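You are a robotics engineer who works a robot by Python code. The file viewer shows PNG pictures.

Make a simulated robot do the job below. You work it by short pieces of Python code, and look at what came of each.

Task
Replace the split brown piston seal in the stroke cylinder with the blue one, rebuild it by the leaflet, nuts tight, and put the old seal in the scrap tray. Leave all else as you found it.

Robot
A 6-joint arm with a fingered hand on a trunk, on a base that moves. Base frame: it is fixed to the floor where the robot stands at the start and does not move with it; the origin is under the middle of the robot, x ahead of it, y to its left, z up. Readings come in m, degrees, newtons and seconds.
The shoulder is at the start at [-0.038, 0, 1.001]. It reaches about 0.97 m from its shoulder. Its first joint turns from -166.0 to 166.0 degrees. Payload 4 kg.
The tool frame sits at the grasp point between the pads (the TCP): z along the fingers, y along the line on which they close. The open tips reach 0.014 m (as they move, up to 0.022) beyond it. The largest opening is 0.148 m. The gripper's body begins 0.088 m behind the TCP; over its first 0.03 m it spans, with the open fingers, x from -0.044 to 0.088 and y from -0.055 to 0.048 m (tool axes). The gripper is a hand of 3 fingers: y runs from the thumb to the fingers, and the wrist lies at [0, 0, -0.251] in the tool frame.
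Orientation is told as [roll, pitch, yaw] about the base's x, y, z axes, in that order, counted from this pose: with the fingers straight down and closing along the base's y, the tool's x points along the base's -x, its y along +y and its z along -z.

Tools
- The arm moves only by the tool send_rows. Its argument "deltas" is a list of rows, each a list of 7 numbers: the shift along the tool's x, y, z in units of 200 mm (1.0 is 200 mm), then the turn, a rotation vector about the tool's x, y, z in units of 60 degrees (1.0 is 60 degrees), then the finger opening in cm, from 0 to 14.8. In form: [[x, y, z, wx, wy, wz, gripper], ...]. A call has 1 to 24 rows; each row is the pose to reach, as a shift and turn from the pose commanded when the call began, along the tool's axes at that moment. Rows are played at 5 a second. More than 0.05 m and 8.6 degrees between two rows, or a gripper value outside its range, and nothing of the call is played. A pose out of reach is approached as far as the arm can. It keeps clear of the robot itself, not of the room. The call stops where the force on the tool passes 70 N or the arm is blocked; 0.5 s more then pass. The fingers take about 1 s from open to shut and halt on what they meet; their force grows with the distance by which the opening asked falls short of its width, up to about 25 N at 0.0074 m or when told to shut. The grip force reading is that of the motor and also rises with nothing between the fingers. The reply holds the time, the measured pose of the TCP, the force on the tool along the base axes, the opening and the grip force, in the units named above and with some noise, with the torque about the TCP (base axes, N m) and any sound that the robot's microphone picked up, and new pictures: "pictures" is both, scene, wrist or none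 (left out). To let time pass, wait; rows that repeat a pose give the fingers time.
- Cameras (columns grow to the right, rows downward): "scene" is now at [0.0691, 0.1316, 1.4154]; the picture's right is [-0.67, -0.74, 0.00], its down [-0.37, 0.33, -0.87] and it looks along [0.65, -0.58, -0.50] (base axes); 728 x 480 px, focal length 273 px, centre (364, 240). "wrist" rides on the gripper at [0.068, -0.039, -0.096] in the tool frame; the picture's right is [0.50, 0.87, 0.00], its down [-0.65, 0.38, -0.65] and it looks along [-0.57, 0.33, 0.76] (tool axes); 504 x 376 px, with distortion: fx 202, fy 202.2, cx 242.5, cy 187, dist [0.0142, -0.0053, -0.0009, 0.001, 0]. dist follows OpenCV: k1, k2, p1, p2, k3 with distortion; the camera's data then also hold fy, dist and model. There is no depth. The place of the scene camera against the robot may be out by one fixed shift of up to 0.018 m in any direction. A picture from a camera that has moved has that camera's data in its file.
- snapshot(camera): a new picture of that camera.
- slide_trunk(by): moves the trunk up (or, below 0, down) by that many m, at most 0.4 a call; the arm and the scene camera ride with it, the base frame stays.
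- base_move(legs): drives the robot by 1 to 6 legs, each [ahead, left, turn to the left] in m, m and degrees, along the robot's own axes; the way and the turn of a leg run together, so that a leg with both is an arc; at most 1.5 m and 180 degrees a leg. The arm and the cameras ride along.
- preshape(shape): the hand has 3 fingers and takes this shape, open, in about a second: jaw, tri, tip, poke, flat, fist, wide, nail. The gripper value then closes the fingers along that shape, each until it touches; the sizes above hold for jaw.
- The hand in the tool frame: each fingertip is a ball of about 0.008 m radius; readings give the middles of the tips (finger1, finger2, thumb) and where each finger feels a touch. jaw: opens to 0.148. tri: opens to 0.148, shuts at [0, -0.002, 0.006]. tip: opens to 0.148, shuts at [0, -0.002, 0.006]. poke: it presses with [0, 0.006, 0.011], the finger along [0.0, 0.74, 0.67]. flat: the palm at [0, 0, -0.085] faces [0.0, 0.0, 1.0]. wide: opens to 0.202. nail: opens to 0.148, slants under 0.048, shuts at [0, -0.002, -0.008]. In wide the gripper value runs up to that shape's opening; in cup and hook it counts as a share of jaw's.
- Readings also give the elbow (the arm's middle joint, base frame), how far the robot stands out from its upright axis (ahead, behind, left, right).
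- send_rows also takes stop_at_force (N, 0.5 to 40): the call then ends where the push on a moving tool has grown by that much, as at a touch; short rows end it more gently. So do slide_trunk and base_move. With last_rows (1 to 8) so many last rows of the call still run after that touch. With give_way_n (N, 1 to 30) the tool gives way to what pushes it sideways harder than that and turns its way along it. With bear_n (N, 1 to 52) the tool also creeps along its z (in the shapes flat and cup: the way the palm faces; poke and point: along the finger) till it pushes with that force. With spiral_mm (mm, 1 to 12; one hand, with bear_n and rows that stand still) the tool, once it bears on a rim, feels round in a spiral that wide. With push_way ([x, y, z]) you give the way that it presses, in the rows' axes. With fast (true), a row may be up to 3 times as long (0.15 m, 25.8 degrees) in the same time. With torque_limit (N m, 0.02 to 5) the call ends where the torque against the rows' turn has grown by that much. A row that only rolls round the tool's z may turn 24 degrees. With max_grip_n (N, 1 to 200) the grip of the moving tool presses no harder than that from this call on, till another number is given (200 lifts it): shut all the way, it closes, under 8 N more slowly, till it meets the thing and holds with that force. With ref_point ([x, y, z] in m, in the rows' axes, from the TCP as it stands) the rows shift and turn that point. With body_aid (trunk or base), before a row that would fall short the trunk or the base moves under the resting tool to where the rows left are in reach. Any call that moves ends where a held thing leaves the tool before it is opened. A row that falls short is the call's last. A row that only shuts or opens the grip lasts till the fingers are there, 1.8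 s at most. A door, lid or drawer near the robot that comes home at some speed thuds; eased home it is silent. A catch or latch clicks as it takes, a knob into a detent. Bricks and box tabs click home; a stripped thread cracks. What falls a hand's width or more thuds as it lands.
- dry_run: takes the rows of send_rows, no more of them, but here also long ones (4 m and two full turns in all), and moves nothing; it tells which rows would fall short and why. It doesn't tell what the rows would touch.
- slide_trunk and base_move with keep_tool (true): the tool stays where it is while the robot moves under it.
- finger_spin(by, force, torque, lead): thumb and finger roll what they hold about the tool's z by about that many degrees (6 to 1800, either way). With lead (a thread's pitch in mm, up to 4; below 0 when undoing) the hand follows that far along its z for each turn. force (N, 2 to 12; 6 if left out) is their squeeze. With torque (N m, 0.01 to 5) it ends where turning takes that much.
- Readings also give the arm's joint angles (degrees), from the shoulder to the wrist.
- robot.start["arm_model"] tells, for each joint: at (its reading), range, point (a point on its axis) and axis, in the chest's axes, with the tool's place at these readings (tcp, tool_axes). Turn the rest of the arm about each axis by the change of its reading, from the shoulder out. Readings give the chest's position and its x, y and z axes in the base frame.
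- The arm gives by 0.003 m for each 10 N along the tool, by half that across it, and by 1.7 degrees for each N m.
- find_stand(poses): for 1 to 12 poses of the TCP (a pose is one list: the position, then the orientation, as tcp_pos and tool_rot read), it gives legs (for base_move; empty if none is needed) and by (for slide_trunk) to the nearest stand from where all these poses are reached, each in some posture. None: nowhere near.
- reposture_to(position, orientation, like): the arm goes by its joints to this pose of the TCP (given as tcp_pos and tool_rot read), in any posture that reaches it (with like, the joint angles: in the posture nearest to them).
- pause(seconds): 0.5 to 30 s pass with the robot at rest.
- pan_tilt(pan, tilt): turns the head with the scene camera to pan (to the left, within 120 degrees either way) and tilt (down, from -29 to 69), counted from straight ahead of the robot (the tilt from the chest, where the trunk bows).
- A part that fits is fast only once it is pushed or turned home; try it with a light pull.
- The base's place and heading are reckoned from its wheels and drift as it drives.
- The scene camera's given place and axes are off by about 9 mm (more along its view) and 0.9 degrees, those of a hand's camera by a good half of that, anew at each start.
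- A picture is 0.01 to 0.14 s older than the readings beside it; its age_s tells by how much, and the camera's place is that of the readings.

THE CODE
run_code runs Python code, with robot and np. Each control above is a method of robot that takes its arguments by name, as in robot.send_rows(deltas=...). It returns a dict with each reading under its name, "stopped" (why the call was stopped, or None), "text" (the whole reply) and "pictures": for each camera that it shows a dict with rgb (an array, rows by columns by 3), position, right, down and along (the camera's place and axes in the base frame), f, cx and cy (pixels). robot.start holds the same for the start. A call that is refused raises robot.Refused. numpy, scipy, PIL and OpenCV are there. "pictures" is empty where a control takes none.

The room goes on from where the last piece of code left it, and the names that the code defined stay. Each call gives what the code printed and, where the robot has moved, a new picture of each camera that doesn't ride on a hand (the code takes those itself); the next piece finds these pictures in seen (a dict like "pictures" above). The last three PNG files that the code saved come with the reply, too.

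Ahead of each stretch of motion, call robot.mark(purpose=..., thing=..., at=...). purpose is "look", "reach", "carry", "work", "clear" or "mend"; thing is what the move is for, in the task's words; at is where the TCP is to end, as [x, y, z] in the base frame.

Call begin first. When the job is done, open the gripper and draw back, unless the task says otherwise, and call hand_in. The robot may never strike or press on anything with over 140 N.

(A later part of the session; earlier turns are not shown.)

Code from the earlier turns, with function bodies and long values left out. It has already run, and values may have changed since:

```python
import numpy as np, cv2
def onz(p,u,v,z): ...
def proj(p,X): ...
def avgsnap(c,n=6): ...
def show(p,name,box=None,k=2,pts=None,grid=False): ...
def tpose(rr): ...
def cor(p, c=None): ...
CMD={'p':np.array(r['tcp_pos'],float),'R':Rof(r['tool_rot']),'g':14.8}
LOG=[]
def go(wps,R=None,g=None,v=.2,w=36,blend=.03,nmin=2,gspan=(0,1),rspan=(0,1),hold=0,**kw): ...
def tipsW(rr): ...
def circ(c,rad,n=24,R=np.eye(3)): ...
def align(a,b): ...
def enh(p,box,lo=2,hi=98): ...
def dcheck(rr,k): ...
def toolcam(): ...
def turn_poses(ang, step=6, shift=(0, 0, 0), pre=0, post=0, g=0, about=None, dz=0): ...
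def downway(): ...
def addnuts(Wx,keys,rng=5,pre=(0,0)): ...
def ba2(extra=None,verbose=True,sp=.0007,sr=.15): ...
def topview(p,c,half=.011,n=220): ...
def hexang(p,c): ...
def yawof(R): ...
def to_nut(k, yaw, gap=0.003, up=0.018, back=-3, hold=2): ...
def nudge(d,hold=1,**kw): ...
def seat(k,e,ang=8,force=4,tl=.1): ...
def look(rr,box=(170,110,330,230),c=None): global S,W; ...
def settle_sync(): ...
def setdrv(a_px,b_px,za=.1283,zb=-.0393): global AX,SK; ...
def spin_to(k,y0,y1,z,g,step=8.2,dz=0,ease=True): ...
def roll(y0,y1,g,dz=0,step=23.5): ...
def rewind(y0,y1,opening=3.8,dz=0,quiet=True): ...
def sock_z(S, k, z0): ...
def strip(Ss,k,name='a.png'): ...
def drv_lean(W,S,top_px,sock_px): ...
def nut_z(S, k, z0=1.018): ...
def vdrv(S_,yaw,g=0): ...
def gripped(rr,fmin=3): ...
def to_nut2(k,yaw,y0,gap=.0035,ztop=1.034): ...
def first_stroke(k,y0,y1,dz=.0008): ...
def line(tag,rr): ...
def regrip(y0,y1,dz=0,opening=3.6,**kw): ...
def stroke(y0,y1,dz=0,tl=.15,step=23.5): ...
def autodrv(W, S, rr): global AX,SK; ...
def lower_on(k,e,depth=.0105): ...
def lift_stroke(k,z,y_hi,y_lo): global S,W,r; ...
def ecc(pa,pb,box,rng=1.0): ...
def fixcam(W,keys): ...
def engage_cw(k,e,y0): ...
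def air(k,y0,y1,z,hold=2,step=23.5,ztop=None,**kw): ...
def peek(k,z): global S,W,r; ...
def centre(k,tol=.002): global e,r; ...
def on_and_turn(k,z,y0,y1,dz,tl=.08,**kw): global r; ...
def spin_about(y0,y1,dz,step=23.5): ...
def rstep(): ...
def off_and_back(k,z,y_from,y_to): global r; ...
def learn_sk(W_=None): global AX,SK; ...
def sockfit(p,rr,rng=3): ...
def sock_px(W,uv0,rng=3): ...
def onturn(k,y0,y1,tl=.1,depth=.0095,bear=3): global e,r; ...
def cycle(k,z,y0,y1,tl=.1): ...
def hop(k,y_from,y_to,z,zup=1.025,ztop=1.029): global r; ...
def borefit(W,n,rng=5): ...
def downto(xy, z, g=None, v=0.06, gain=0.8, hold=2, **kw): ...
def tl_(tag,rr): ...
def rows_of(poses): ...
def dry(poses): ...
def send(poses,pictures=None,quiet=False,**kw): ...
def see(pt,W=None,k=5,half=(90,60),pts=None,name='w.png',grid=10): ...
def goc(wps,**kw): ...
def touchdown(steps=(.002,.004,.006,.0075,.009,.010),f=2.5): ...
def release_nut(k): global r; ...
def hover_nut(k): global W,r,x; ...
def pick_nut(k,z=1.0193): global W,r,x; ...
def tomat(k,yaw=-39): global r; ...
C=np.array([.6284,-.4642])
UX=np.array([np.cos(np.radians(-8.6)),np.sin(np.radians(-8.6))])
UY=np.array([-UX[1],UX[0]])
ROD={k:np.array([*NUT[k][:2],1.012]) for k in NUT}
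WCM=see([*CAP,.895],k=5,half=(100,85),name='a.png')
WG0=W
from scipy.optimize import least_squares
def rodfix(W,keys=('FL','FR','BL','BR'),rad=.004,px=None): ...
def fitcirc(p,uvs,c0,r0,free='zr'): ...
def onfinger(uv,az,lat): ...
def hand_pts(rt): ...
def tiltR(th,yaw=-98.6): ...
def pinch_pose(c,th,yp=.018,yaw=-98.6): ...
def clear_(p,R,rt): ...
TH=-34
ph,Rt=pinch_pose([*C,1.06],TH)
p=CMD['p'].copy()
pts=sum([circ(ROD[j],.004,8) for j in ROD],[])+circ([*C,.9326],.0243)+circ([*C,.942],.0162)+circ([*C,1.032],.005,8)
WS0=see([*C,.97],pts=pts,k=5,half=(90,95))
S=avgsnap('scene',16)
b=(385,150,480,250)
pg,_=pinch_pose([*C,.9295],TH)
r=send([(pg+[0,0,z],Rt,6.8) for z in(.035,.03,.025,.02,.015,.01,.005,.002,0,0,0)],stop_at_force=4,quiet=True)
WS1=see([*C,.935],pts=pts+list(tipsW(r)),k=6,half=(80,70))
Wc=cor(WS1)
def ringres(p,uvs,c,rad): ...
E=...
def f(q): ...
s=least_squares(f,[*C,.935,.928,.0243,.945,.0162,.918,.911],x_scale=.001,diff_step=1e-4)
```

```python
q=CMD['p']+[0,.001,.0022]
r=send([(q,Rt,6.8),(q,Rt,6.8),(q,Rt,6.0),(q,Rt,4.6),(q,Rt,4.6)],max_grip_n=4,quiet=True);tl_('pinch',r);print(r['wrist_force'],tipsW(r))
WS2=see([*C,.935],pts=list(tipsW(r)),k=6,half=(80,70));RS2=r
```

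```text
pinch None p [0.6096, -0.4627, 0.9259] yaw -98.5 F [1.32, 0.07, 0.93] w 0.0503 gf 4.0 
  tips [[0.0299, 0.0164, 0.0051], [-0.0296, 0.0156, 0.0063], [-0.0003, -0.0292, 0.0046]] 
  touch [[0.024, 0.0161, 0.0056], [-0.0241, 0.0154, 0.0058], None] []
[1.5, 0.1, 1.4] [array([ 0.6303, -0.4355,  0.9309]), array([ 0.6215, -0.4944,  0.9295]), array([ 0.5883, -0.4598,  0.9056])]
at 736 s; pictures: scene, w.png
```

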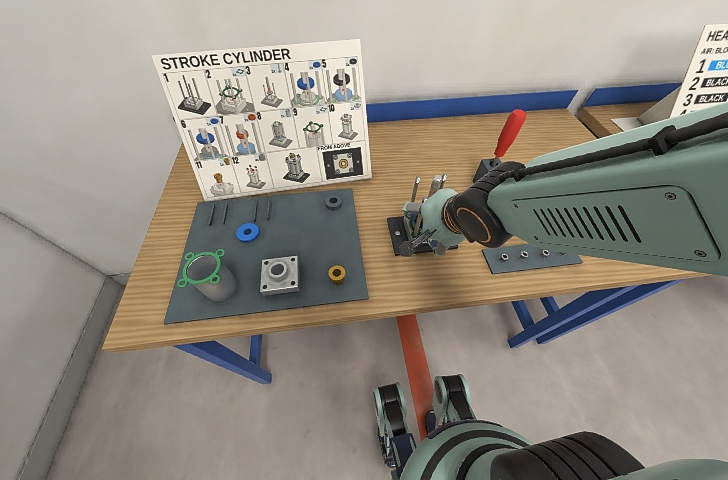

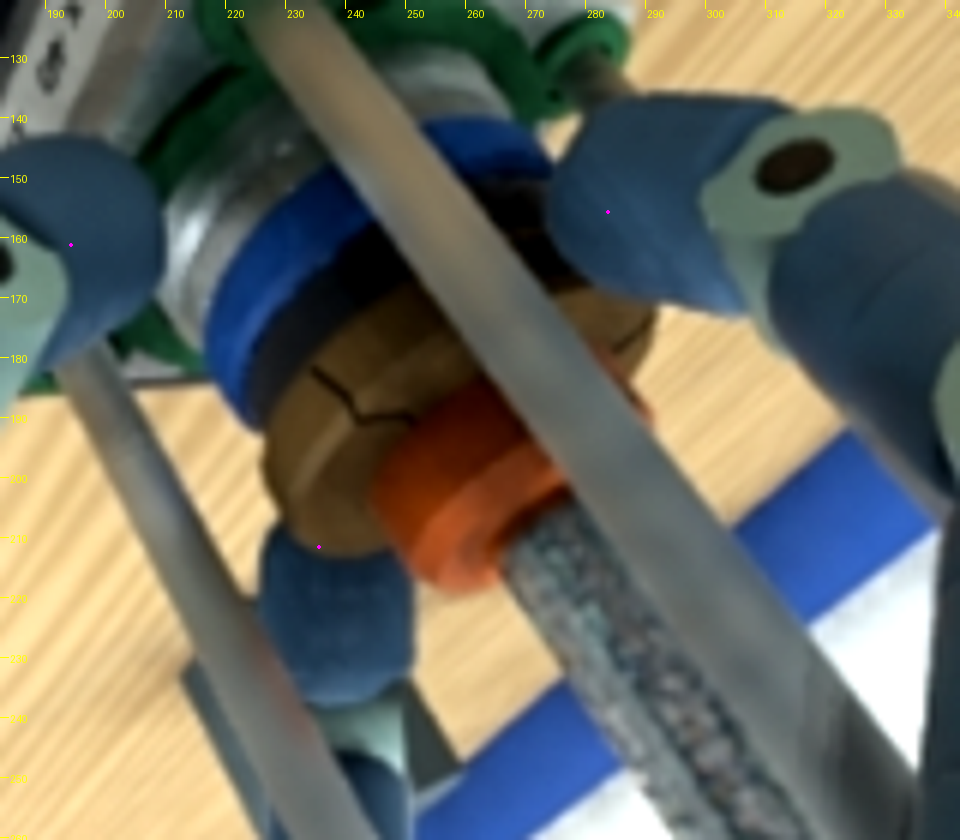

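```python
PED=np.array([*onz(cor(WCM),240.3,155.7,.9072)]);print('boss',PED)
robot.mark(purpose='carry',thing='split brown seal with the red ring on it',at=[PED[0]-.02,PED[1],.907])
q=CMD['p']+[.0005,0,0]
r=send([(q+[0,0,z],Rt,4.6) for z in(.002,.005,.009,.013,.016)],quiet=True);tl_('lift',r);print(r['wrist_force'],tipsW(r))
WS3=see([*C,.945],pts=list(tipsW(r)),k=6,half=(80,70));RS3=r
```

```text
boss [ 0.5965 -0.1498  0.9072]
lift None p [0.611, -0.4609, 0.9415] yaw -98.6 F [-0.3, 0.0, -3.7] w 0.0493 gf 4.4 
  tips [[0.0301, 0.0137, 0.007], [-0.0305, 0.0139, 0.006], [-0.0003, -0.0292, 0.0046]] 
  touch [[0.0242, 0.014, 0.0061], [-0.0242, 0.0141, 0.0058], None] []
[-0.3, 0.0, -3.7] [array([ 0.6306, -0.4334,  0.9434]), array([ 0.6212, -0.4933,  0.9443]), array([ 0.5896, -0.458 ,  0.9214])]
at 738 s; pictures: scene, w.png
```

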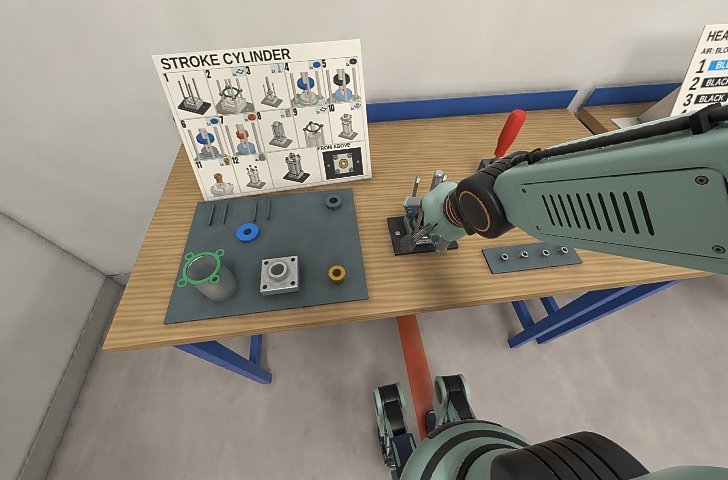

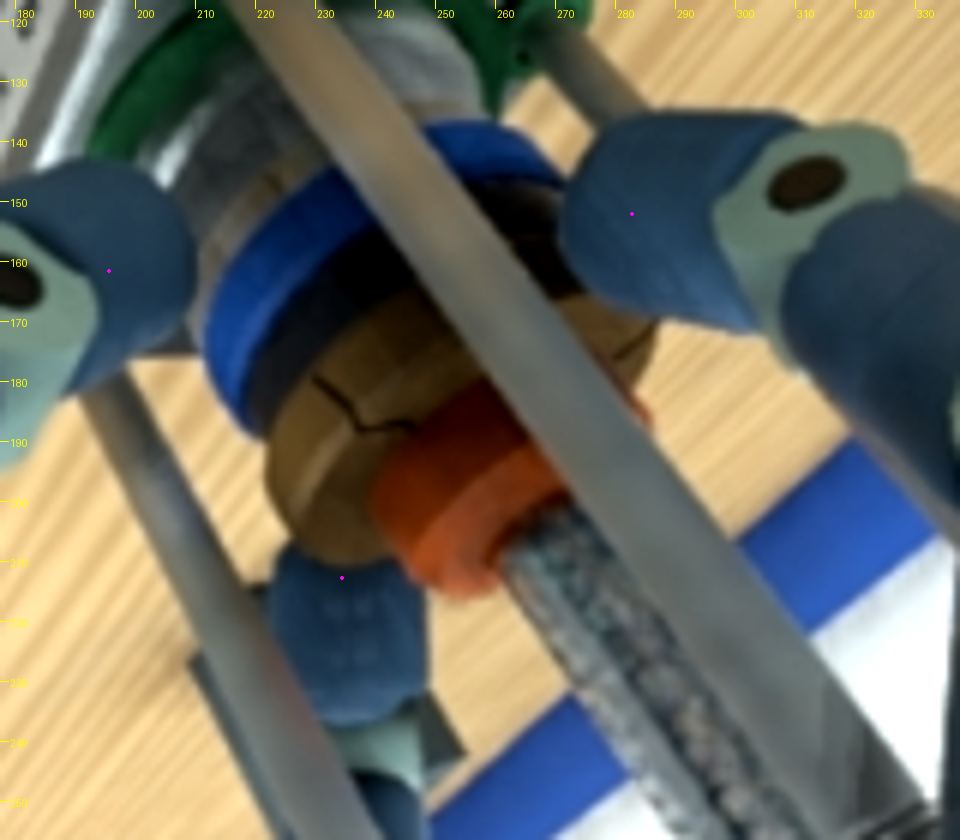

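```python
W=avgsnap('wrist',16);show(enh(W,(170,90,330,300)),'w.png',(170,90,330,300),5,grid=10)
show(enh(WS2,(170,90,330,300)),'a.png',(170,90,330,300),5,grid=10)
r=send([(CMD['p'],Rt,4.6)]*4,quiet=True);tl_('hold',r);print(r['text'])
print(LOG[-2][-700:])
```

```text
hold None p [0.6112, -0.461, 0.9415] yaw -98.6 F [-0.16, 0.02, -3.38] w 0.0493 gf 4.0 
  tips [[0.0301, 0.0137, 0.007], [-0.0305, 0.0139, 0.006], [-0.0003, -0.0292, 0.0046]] 
  touch [[0.024, 0.0135, 0.0067], [-0.0239, 0.0134, 0.0058], None] []
time_s: 738.7
tcp_pos: [0.6112, -0.461, 0.9415]
tool_rot: [34.2, -0.1, -98.6]
wrist_force: [1.3, -0.5, -3.1]
mean force: [-0.16, 0.02, -3.38]
wrist_torque: [0.02, 0.07, 0.02]
width: 0.0493
finger_force: 4.0
shape: tip
fingertips: [[0.0301, 0.0137, 0.007], [-0.0305, 0.0139, 0.006], [-0.0003, -0.0292, 0.0046]]
touch: [[0.024, 0.0135, 0.0067], [-0.0239, 0.0134, 0.0058], -]
joint angles: [-4.1, -13.8, 0.0, 139.7, -19.6, 9.3, 22.3]
elbow: [0.2122, -0.4223, 1.3793]
joints allow a turn about the tool's z of: [150.0, -190.0]
trunk travel left (down, up): [-0.15, 0.167]
robot x, y, heading: [0.2246, -0.4209, -8.2]
stands out: [0.414, 0.316, 0.344, 0.26]
chest position: [0.1594, -0.4121, 1.0063]
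chest axes: [[0.9702, -0.1423, -0.1962], [0.1451, 0.9894, 0.0], [0.1941, -0.0285, 0.9806]]
head pan, tilt: [-8.1, 55.0]
ist_force: [-0.3, 0.0, -3.7]
wrist_torque: [0.02, 0.06, 0.0]
width: 0.0493
finger_force: 4.4
shape: tip
fingertips: [[0.0301, 0.0137, 0.007], [-0.0305, 0.0139, 0.006], [-0.0003, -0.0292, 0.0046]]
touch: [[0.0242, 0.014, 0.0061], [-0.0242, 0.0141, 0.0058], -]
joint angles: [-4.1, -13.8, 0.0, 139.7, -19.5, 9.3, 22.3]
elbow: [0.2122, -0.4223, 1.3793]
joints allow a turn about the tool's z of: [150.0, -190.0]
trunk travel left (down, up): [-0.15, 0.167]
robot x, y, heading: [0.2246, -0.4209, -8.2]
stands out: [0.414, 0.316, 0.344, 0.26]
chest position: [0.1594, -0.4121, 1.0063]
chest axes: [[0.9702, -0.1423, -0.1962], [0.1451, 0.9894, 0.0], [0.1941, -0.0285, 0.9806]]
head pan, tilt: [-8.1, 55.0]
at 739 s; pictures: scene, w.png, a.png
```

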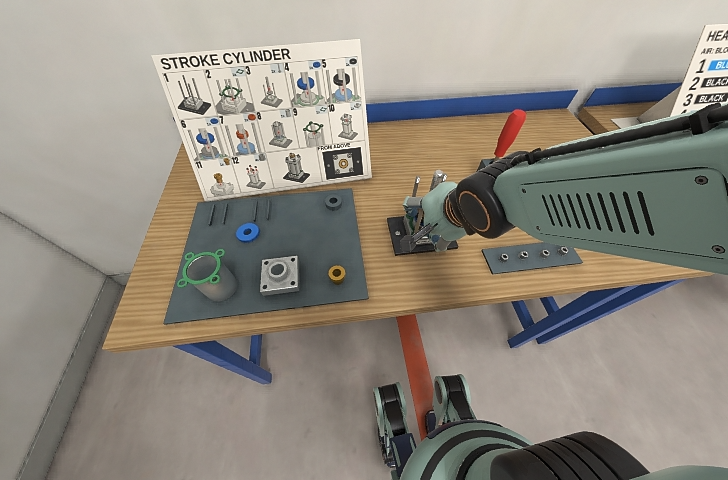

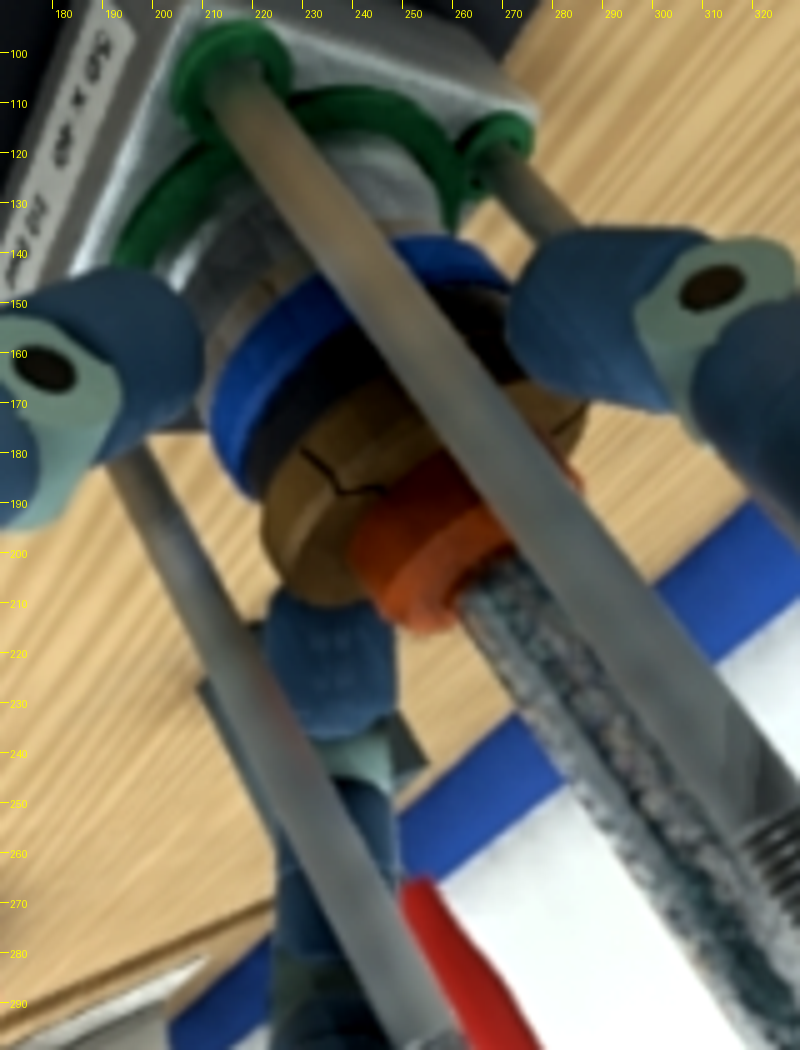

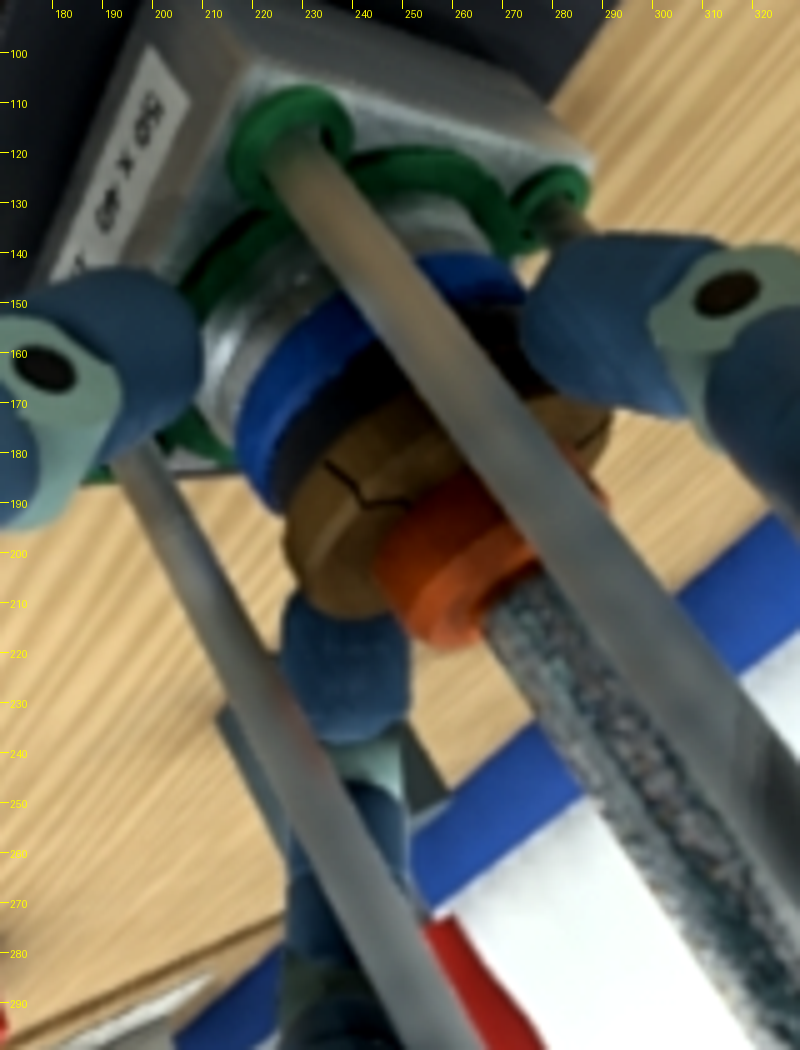

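```python
WS3=W
def stackfit(W,q0,E):
    Wc=cor(W)
    def f(q):
        ax=np.array([q[3],q[4],1.]);ax/=np.linalg.norm(ax);R=align(np.array([0,0,1.]),ax);out=[]
        for nm,(dz,rad) in {'seal top':(0,.0237),'seal bot':(-.0077,.0237),'red top':(.0101,.0163),'red bot':(0,.0163),'blue top':(-.0162,.0237),'blue bot':(-.0246,.0237)}.items():
            if nm in E:
                an=np.radians(np.arange(0,360,.5));X=q[:3]+(R@np.c_[rad*np.cos(an),rad*np.sin(an),np.full(len(an),dz)].T).T;P_=proj(Wc,X);out+=[np.linalg.norm(P_-np.array(uv),axis=1).min() for uv in E[nm]]
        return np.r_[out,q[3:]*10]
    s=least_squares(f,q0,x_scale=[.001]*3+[.02]*2,diff_step=1e-4);return s.x.round(4),np.round(s.fun,1)
# picture shift of the stack and of the fixed base between the two pictures
import cv2
def shift(A,B,box,rng=22):
    a=A['rgb'].astype(np.float32)[box[1]:box[3],box[0]:box[2]];b=B['rgb'].astype(np.float32)[box[1]-rng:box[3]+rng,box[0]-rng:box[2]+rng]
    k=4;a=cv2.resize(a,None,fx=k,fy=k,interpolation=cv2.INTER_CUBIC);b=cv2.resize(b,None,fx=k,fy=k,interpolation=cv2.INTER_CUBIC)
    m=cv2.matchTemplate(b,a,cv2.TM_CCOEFF_NORMED);j,i=np.unravel_index(m.argmax(),m.shape);return np.array([i/k-rng,j/k-rng]),float(m.max())
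for nm,box in(('stack',(218,165,255,205)),('red',(245,195,275,220)),('rod',(270,215,300,245)),('ear',(214,105,240,128))): print(nm,shift(WS2,WS3,box))
c2,c3=cor(WS2),cor(WS3)
for nm,X in(('stack',[*(C-UX*.02+UY*.012),.9315]),('ear',[*ROD['FL'][:2],.901])):
    print(nm,'if still',(proj(c3,X)-proj(c2,X)).round(1))
    for d in([0,0,.0135],[-.001,0,.0135],[0,.001,.0135]): print('  ',d,(proj(c3,np.add(X,d))-proj(c2,X)).round(1))
```

```text
stack (array([-4.75, -2.75]), 0.9847456812858582)
red (array([-4.75, -3.5 ]), 0.9609349370002747)
rod (array([-4.  , -1.75]), 0.8941503763198853)
ear (array([-11.75, -13.  ]), 0.8940572142601013)
stack if still [[-13.7 -15.8]]
   [0, 0, 0.0135] [[-2.7  0.2]]
   [-0.001, 0, 0.0135] [[-4.   0.4]]
   [0, 0.001, 0.0135] [[-2.  -0.9]]
ear if still [[-12.6 -13.5]]
   [0, 0, 0.0135] [[-2.7 -0.1]]
   [-0.001, 0, 0.0135] [[-4.1 -0.1]]
   [0, 0.001, 0.0135] [[-2.1 -1.5]]
at 739 s; pictures: none, as the robot has not moved
```

```python
robot.mark(purpose='mend',thing='piston, back into its seat',at=[.6112,-.4627,.928])
q=CMD['p']+[.0002,-.0011,0]
r=send([(q-[0,0,z],Rt,4.6) for z in(0,.002,.005,.008,.010,.012,.014,.015)],stop_at_force=3.5,quiet=True);tl_('down',r);print(r['wrist_force'],tipsW(r))
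WS4=avgsnap('wrist',8);show(enh(WS4,(170,90,330,300)),'w.png',(170,90,330,300),5,grid=10)
for nm,box in(('stack',(218,165,255,205)),('ear',(214,105,240,128))): print(nm,shift(WS2,WS4,box))
```

```text
down None p [0.6114, -0.4627, 0.9274] yaw -98.5 F [-0.2, -0.1, 1.3] w 0.0493 gf 4.1 
  tips [[0.0299, 0.0151, 0.0059], [-0.0298, 0.0153, 0.0059], [-0.0003, -0.0292, 0.0046]] 
  touch [[0.0244, 0.015, 0.0064], [-0.0238, 0.0149, 0.0055], None] []
[-0.2, -0.1, 1.3] [array([ 0.6315, -0.4355,  0.931 ]), array([ 0.6228, -0.4945,  0.9311]), array([ 0.59  , -0.4598,  0.9072])]
stack (array([-2.75, -1.25]), 0.9921481013298035)
ear (array([-2.75, -1.75]), 0.9715054035186768)
at 741 s; pictures: scene, w.png
```

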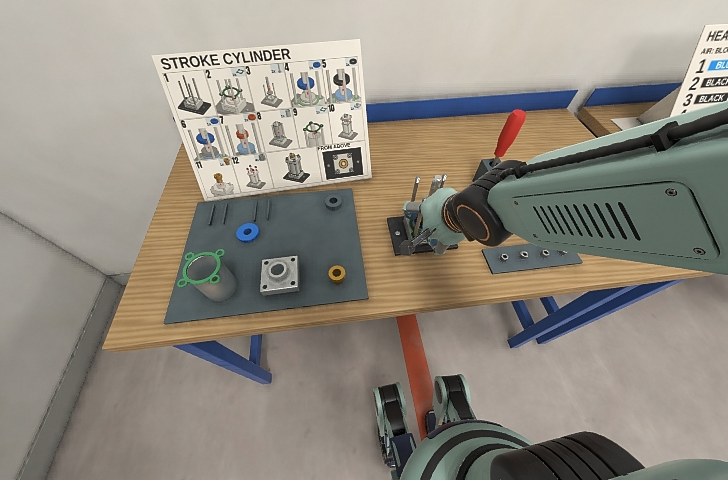

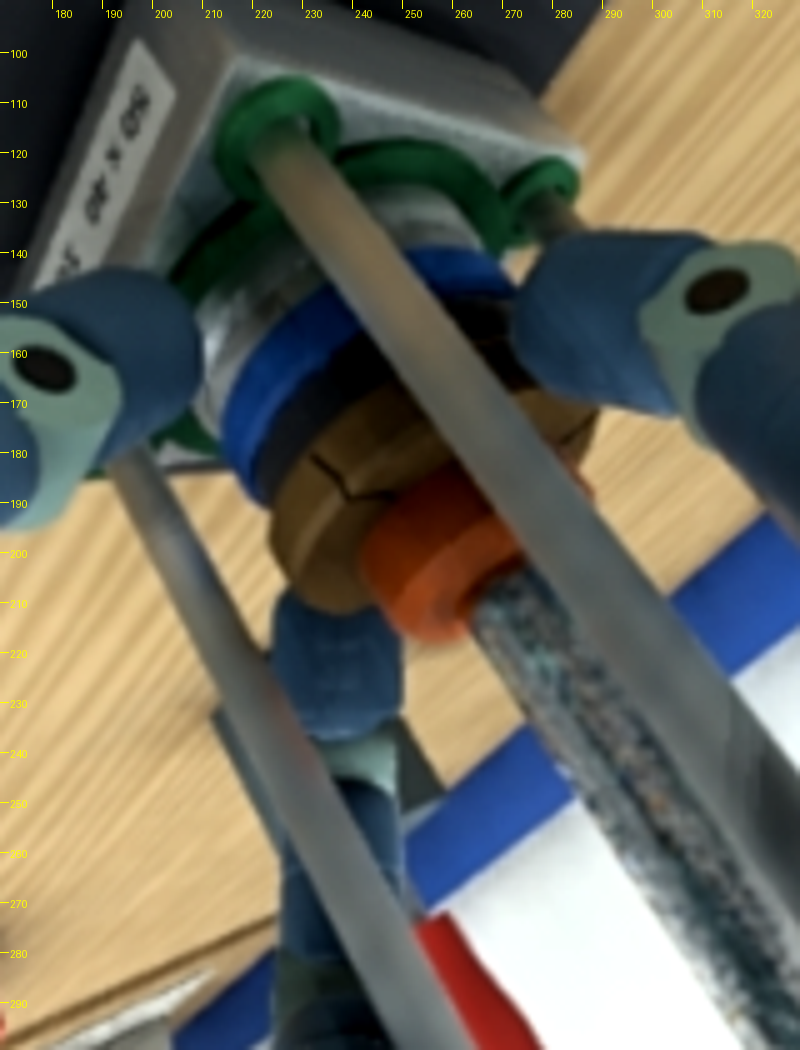

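```python
from PIL import Image
def crop(W,c,half=(42,42),k=6):
    I=W['rgb'].astype(np.float32);M=np.array([[k,0,-k*(c[0]-half[0])],[0,k,-k*(c[1]-half[1])]],np.float32)
    J=cv2.warpAffine(I,M,(2*half[0]*k,2*half[1]*k),flags=cv2.INTER_CUBIC);return np.clip(255*(np.clip(J,0,255)/200)**.65,0,255).astype(np.uint8)
bx={'blue':(214,160,228,190),'seal':(224,192,240,210),'split':(230,178,250,194),'red':(243,200,264,221),'rodL':(263,214,285,240),'blueR':(252,136,272,152)}
for nm,Wx in(('before',WS1),('lifted',WS3),('back',WS4)):
    print(nm,{k:(shift(WS2,Wx,b,10)[0]).tolist() for k,b in bx.items()})
ims=[crop(Wx,np.array([256,180])+shift(WS2,Wx,bx['blue'],10)[0]) for Wx in(WS1,WS2,WS3,WS4)]
Image.fromarray(np.vstack([np.hstack(ims[:2]),np.hstack(ims[2:])])).save('w.png')
```

```text
before {'blue': [2.0, 1.0], 'seal': [4.5, 3.25], 'split': [4.5, 0.75], 'red': [1.0, 2.0], 'rodL': [1.0, 0.5], 'blueR': [2.5, 0.75]}
lifted {'blue': [-3.75, -4.75], 'seal': [-4.0, -1.5], 'split': [-5.0, -2.75], 'red': [-4.25, -3.25], 'rodL': [-4.0, -1.75], 'blueR': [-9.25, -6.0]}
back {'blue': [-2.75, -1.0], 'seal': [-2.5, -0.75], 'split': [-3.0, -1.5], 'red': [-2.5, -1.25], 'rodL': [-1.75, 0.25], 'blueR': [-2.0, -1.0]}
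at 741 s; pictures: w.png
```

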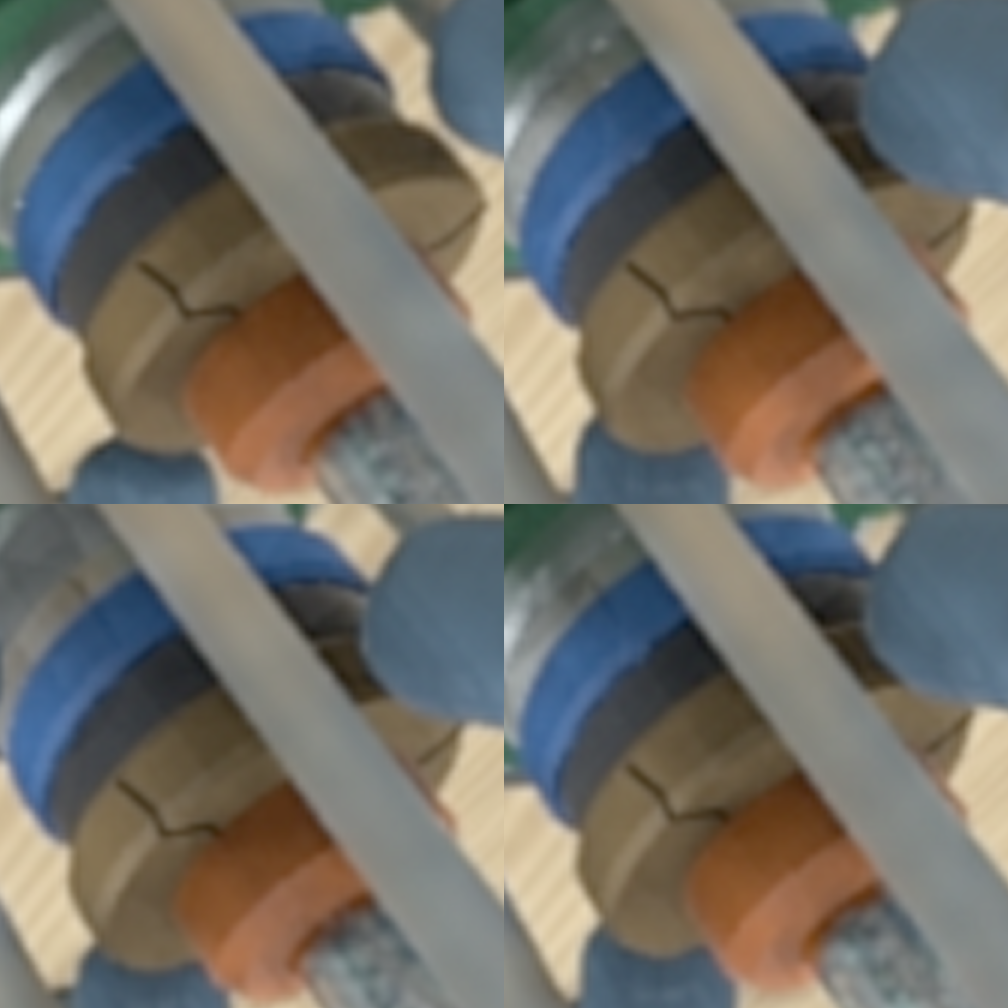

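```python
robot.mark(purpose='mend',thing='split brown seal, pinch higher',at=[.612,-.4625,.930])
p=CMD['p'].copy();q=p+[.0012,0,.0032]
r=send([(p,Rt,5.4),(p,Rt,6.0),(q,Rt,6.0),(q,Rt,6.0),(q,Rt,6.0)],quiet=True);tl_('open',r);print(tipsW(r));WS5=avgsnap('wrist',6)
r=send([(q,Rt,4.8),(q,Rt,4.8)],max_grip_n=2.5,quiet=True);tl_('pinch',r);print(r['wrist_force'],tipsW(r));WS6=avgsnap('wrist',6)
r=send([(q+[0,0,z],Rt,4.8) for z in(.002,.004,.006,.006,.006,.006)],quiet=True);tl_('lift',r);print(r['wrist_force'],tipsW(r));WS7=avgsnap('wrist',6)
ims=[crop(Wx,np.array([250,176]),half=(55,55),k=4) for Wx in(WS4,WS5,WS6,WS7)]
Image.fromarray(np.vstack([np.hstack(ims[:2]),np.hstack(ims[2:])])).save('w.png')
```

```text
open None p [0.6129, -0.4616, 0.9307] yaw -98.6 F [0.36, -0.15, 0.35] w 0.0603 gf 0.0 
  tips [[0.0332, 0.0185, 0.0059], [-0.0325, 0.0189, 0.006], [0.0004, -0.0376, 0.0062]] 
  touch None []
[array([ 0.6363, -0.4315,  0.9361]), array([ 0.6268, -0.4966,  0.9364]), array([ 0.5856, -0.4571,  0.9045])]
pinch None p [0.6131, -0.4616, 0.931] yaw -98.6 F [0.11, 0.04, 0.5] w 0.053 gf 2.6 
  tips [[0.0295, 0.0175, 0.0055], [-0.0295, 0.0152, 0.0055], [-0.0006, -0.0318, 0.0047]] 
  touch [[0.0237, 0.0155, 0.0075], [-0.0239, 0.0147, 0.0072], None] []
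[0.5, -1.1, 0.7] [array([ 0.6349, -0.4351,  0.9363]), array([ 0.6242, -0.4931,  0.935 ]), array([ 0.5896, -0.4586,  0.9093])]
lift None p [0.6121, -0.4617, 0.9371] yaw -98.6 F [-0.17, 0.29, 0.39] w 0.0481 gf 0.1 
  tips [[0.0277, 0.0152, 0.0064], [-0.028, 0.0162, 0.0059], [-0.0004, -0.0322, 0.0052]] 
  touch [None, [-0.0229, 0.0119, 0.011], None] []
[0.2, 0.2, 0.3] [array([ 0.6322, -0.4367,  0.9403]), array([ 0.6244, -0.4919,  0.9413]), array([ 0.5886, -0.4585,  0.9147])]
at 745 s; pictures: scene, w.png
```

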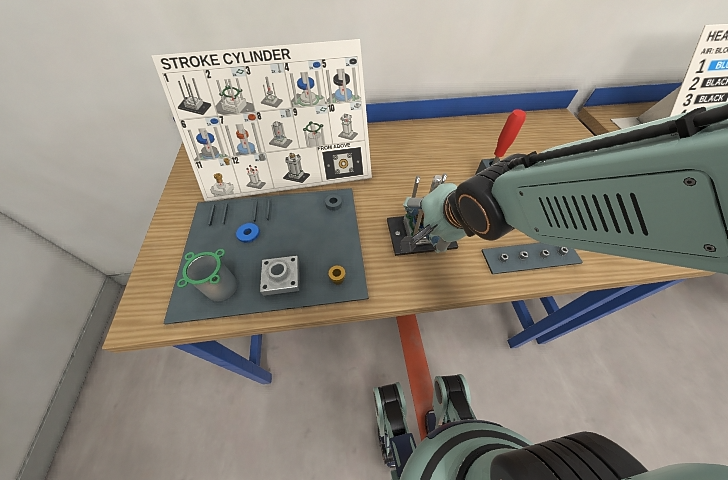

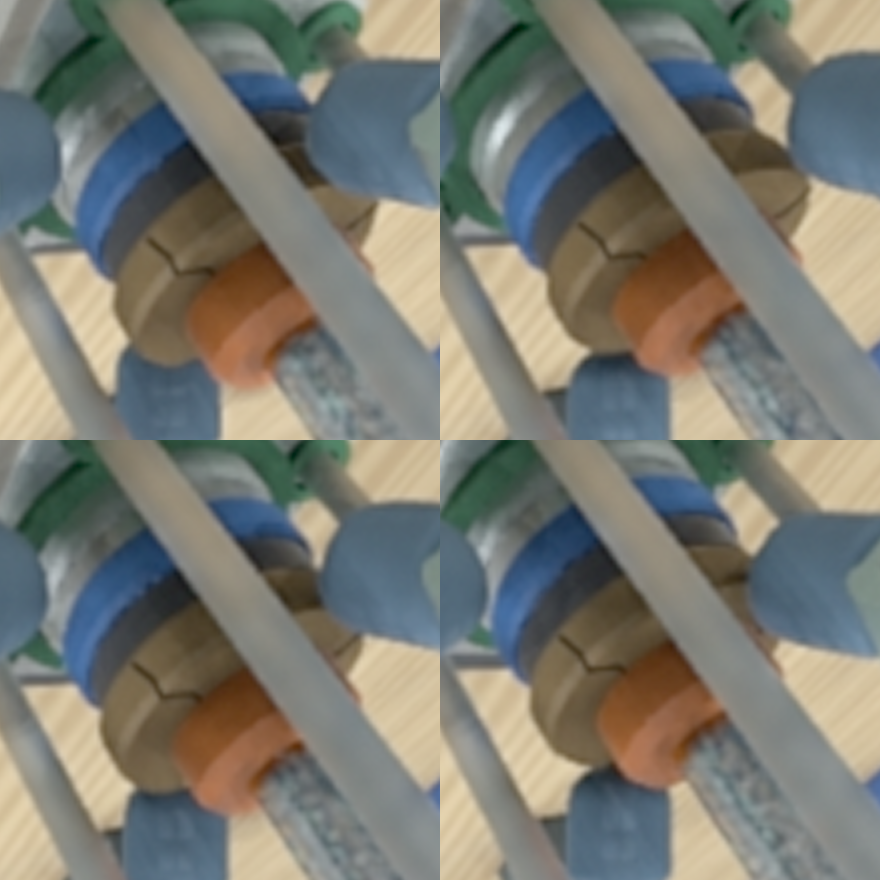

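```python
def stack_clear(p,R,rt,rth):
    out={}
    for nm,x,rad in hand_pts(rt)[:72]+hand_pts(rth)[72:108]:
        if 'dist' not in nm: continue
        X=p+R@x;rho=np.linalg.norm(X[:2]-C)
        for k,(ra,z0,z1) in {'brown':(.0237,.9278,.9355),'spacer':(.022,.9193,.9278),'blue':(.0237,.911,.9193)}.items():
            d=np.hypot(max(0,rho-ra),max(0,X[2]-z1,z0-X[2]))*1e3;out[nm+k]=min(out.get(nm+k,99),float(round(d,1)))
    return {k:v for k,v in out.items() if v<12}
for th in(-30,-34,-37,-40):
    p,R=pinch_pose([*(C-UX*.001),.9435],th,yp=.0129);print(th,clear_(p,R,26),stack_clear(p,R,26,23))
```

```text
-30 {'FL': (-2.7, 'f1prox'), 'FR': (-2.7, 'f2prox'), 'BR': (14.1, 'f2dist'), 'BL': (14.0, 'f1dist'), 'piston': (6.2, 'f1dist'), 'block': (16.1, 'thdist'), 'plate': (42.0, 'thdist')} {'f1distbrown': 8.0, 'f2distbrown': 8.0, 'thdistbrown': 8.7, 'thdistspacer': 10.1, 'thdistblue': 10.5}
-34 {'FL': (-0.9, 'f1prox'), 'FR': (-0.9, 'f2prox'), 'BR': (14.1, 'f2dist'), 'BL': (14.0, 'f1dist'), 'piston': (6.2, 'f2dist'), 'block': (13.7, 'thdist'), 'plate': (39.7, 'thdist')} {'f1distbrown': 8.1, 'f2distbrown': 8.1, 'thdistbrown': 8.3, 'thdistspacer': 8.8, 'thdistblue': 8.2}
-37 {'FL': (0.5, 'f1prox'), 'FR': (0.4, 'f2prox'), 'BR': (14.1, 'f2dist'), 'BL': (14.0, 'f1dist'), 'piston': (6.2, 'f2dist'), 'block': (12.1, 'thdist'), 'plate': (38.1, 'thdist')} {'f1distbrown': 8.1, 'f2distbrown': 8.1, 'thdistbrown': 8.4, 'thdistspacer': 7.7, 'thdistblue': 6.5}
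-40 {'FL': (1.6, 'f1prox'), 'FR': (1.6, 'f2prox'), 'BR': (14.1, 'f2dist'), 'BL': (14.0, 'f1dist'), 'piston': (6.2, 'f1dist'), 'block': (10.5, 'thdist'), 'plate': (36.5, 'thdist')} {'f1distbrown': 8.1, 'f2distbrown': 8.1, 'thdistbrown': 8.8, 'thdistspacer': 6.5, 'thdistblue': 4.9}
at 745 s; pictures: none, as the robot has not moved
```

```python
TH2=-36;pr,Rr=pinch_pose([*(C-UX*.001),.9428],TH2,yp=.0129)
robot.mark(purpose='reach',thing='red ring',at=pr.tolist())
p=CMD['p'].copy();Rm=tiltR(-35)
r=send([(p*.5+pr*.5+[0,0,.001],Rm,4.8),(pr,Rr,4.8),(pr,Rr,4.8),(pr,Rr,4.8)],quiet=True);tl_('in',r);print(tpose(r)[0]-pr,tipsW(r));WR0=avgsnap('wrist',6)
r=send([(pr,Rr,4.1),(pr,Rr,3.0),(pr,Rr,3.0)],max_grip_n=6,quiet=True);tl_('pinch',r);print(r['wrist_force'],tipsW(r));WR1=avgsnap('wrist',6);RR1=r
ims=[crop(Wx,np.array([245,170]),half=(60,60),k=4) for Wx in(WR0,WR1)]
Image.fromarray(np.hstack(ims)).save('w.png')
```

```text
in None p [0.6139, -0.4617, 0.9392] yaw -98.5 F [0.56, -0.41, 0.17] w 0.0491 gf 0.0 
  tips [[0.0268, 0.0163, 0.0058], [-0.028, 0.0162, 0.0059], [-0.0004, -0.0322, 0.0052]] 
  touch None []
[ 0.0003  0.0003 -0.0009] [array([ 0.6343, -0.4377,  0.9441]), array([ 0.6262, -0.4919,  0.9439]), array([ 0.5911, -0.4587,  0.9161])]
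pinch None p [0.613, -0.462, 0.9413] yaw -98.5 F [-0.02, 0.01, 1.37] w 0.0348 gf 5.2 
  tips [[0.0223, 0.0127, 0.0055], [-0.0233, 0.0123, 0.0057], [0.0008, -0.0224, 0.0045]] 
  touch [[0.0225, 0.0109, 0.015], [-0.0226, 0.0105, 0.0156], [-0.0002, -0.0157, 0.0062]] []
[-0.2, 0.2, 4.4] [array([ 0.6296, -0.4419,  0.9444]), array([ 0.6227, -0.487 ,  0.944 ]), array([ 0.5979, -0.4589,  0.9244])]
at 748 s; pictures: scene, w.png
```

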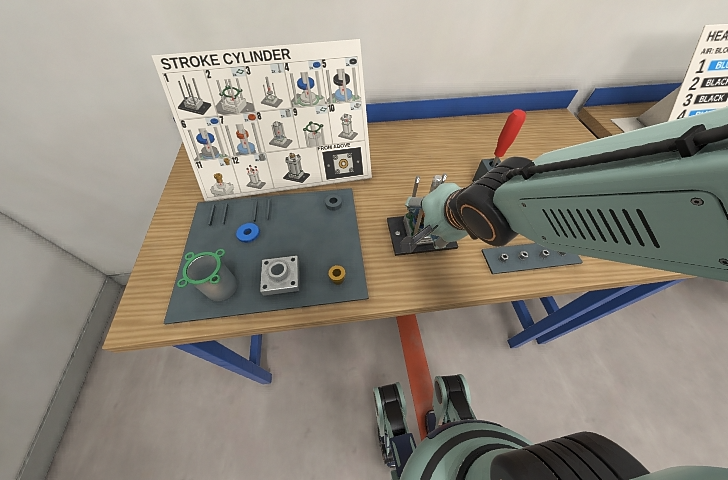

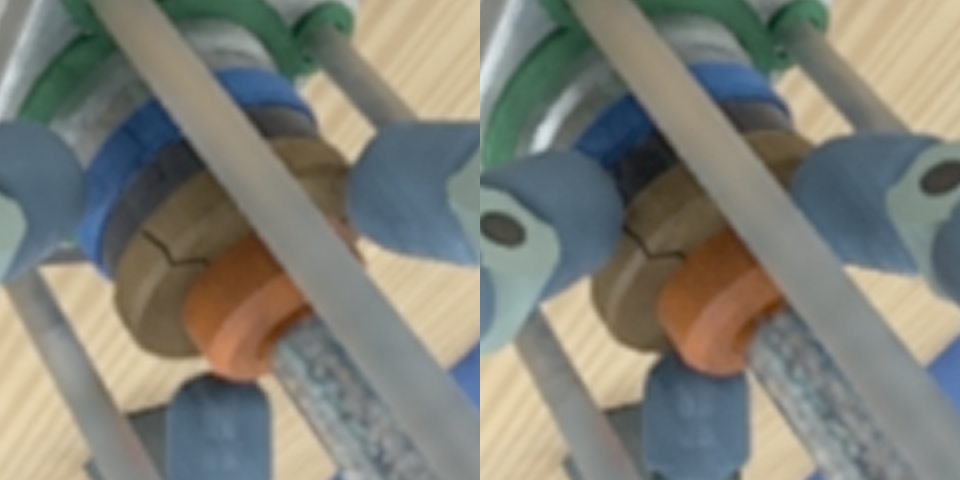

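```python
robot.mark(purpose='carry',thing='red ring, off the piston rod',at=(pr+[0,0,.1]).tolist())
q=CMD['p']-np.r_[UX*.0008,0]
r=send([(q+[0,0,z],Rr,3.0) for z in(.001,.002,.004,.006,.008,.008,.008)],quiet=True);tl_('lift',r);print(r['wrist_force'],tipsW(r));WR2=avgsnap('wrist',6);RR2=r
ims=[crop(Wx,np.array([245,170]),half=(60,60),k=4) for Wx in(WR1,WR2)]
Image.fromarray(np.hstack(ims)).save('w.png')
```

```text
lift stopped in row 7: the held thing left the tool; the commanded pose is now the measured one p [0.6139, -0.4619, 0.9468] yaw -98.5 F [-0.48, -0.36, -3.13] w 0.0333 gf 5.0 
  tips [[0.0204, 0.0111, 0.0047], [-0.0187, 0.0109, 0.0044], [0.0008, -0.0224, 0.0045]] 
  touch [[0.0148, 0.0086, 0.0078], [-0.0141, 0.0092, 0.0065], [-0.0001, -0.0169, 0.0085]] []
[-2.0, 0.8, -0.4] [array([ 0.6285, -0.4435,  0.9495]), array([ 0.6224, -0.4821,  0.9497]), array([ 0.5987, -0.4589,  0.93  ])]
at 749 s; pictures: scene, w.png
```

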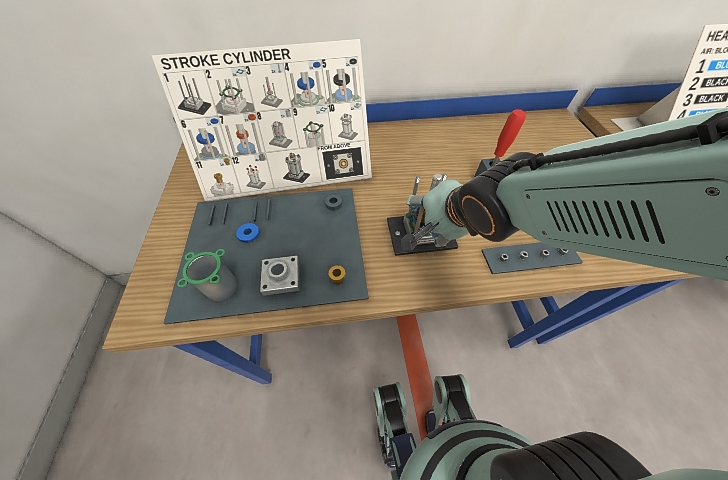

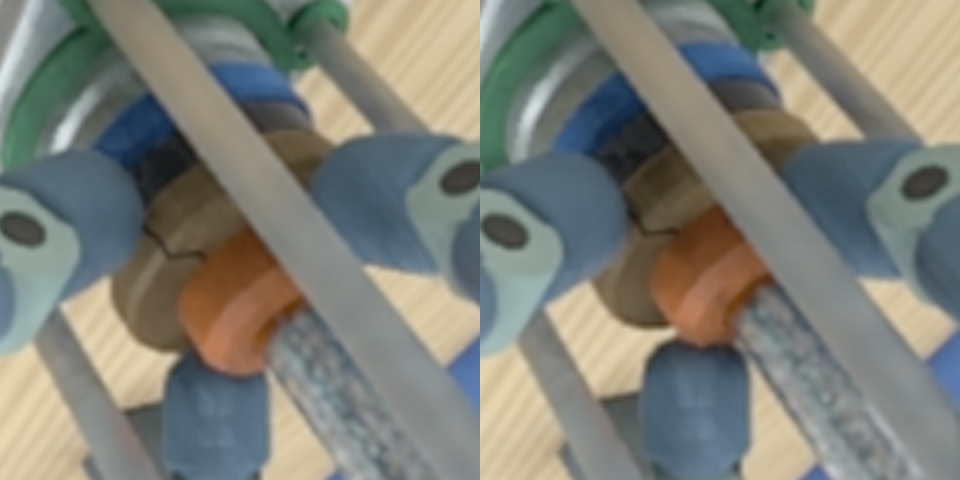

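```python
W=avgsnap('wrist',24);WR3=W;S=avgsnap('scene',32)
ims=[crop(Wx,np.array(c),half=(26,24),k=10) for Wx,c in((WS1,(268,203)),(WR0,(250,189)),(WR1,(249,187)),(WR3,(247,181)))]
Image.fromarray(np.vstack([np.hstack(ims[:2]),np.hstack(ims[2:])])).save('w.png')
show(enh(S,(185,52,365,200)),'a.png',(185,52,365,200),6,grid=1000)
ims=[crop(WS0,np.array((192,90)),half=(30,30),k=10),crop(WG0,np.array((241,112)),half=(30,30),k=10)]
Image.fromarray(np.hstack(ims)).save('b.png')
print(LOG[-1])
```

```text
time_s: 749.4
tcp_pos: [0.6139, -0.4619, 0.9468]
tool_rot: [36.1, -0.1, -98.5]
wrist_force: [-2.0, 0.8, -0.4]
mean force: [-0.48, -0.36, -3.13]
wrist_torque: [0.0, 0.01, 0.01]
width: 0.0333
finger_force: 5.0
shape: tip
fingertips: [[0.0204, 0.0111, 0.0047], [-0.0187, 0.0109, 0.0044], [0.0008, -0.0224, 0.0045]]
touch: [[0.0148, 0.0086, 0.0078], [-0.0141, 0.0092, 0.0065], [-0.0001, -0.0169, 0.0085]]
joint angles: [-3.8, -14.5, 0.0, 140.3, -23.1, 7.6, 25.6]
elbow: [0.2012, -0.4233, 1.3781]
joints allow a turn about the tool's z of: [150.0, -200.0]
trunk travel left (down, up): [-0.15, 0.167]
robot x, y, heading: [0.2246, -0.4209, -8.2]
stands out: [0.414, 0.316, 0.344, 0.26]
chest position: [0.159, -0.412, 1.0063]
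chest axes: [[0.9703, -0.1423, -0.1958], [0.1451, 0.9894, -0.0001], [0.1938, -0.0284, 0.9806]]
head pan, tilt: [-8.1, 55.0]
stopped in row 7: the held thing left the tool; the commanded pose is now the measured one
at 749 s; pictures: w.png, a.png, b.png
```

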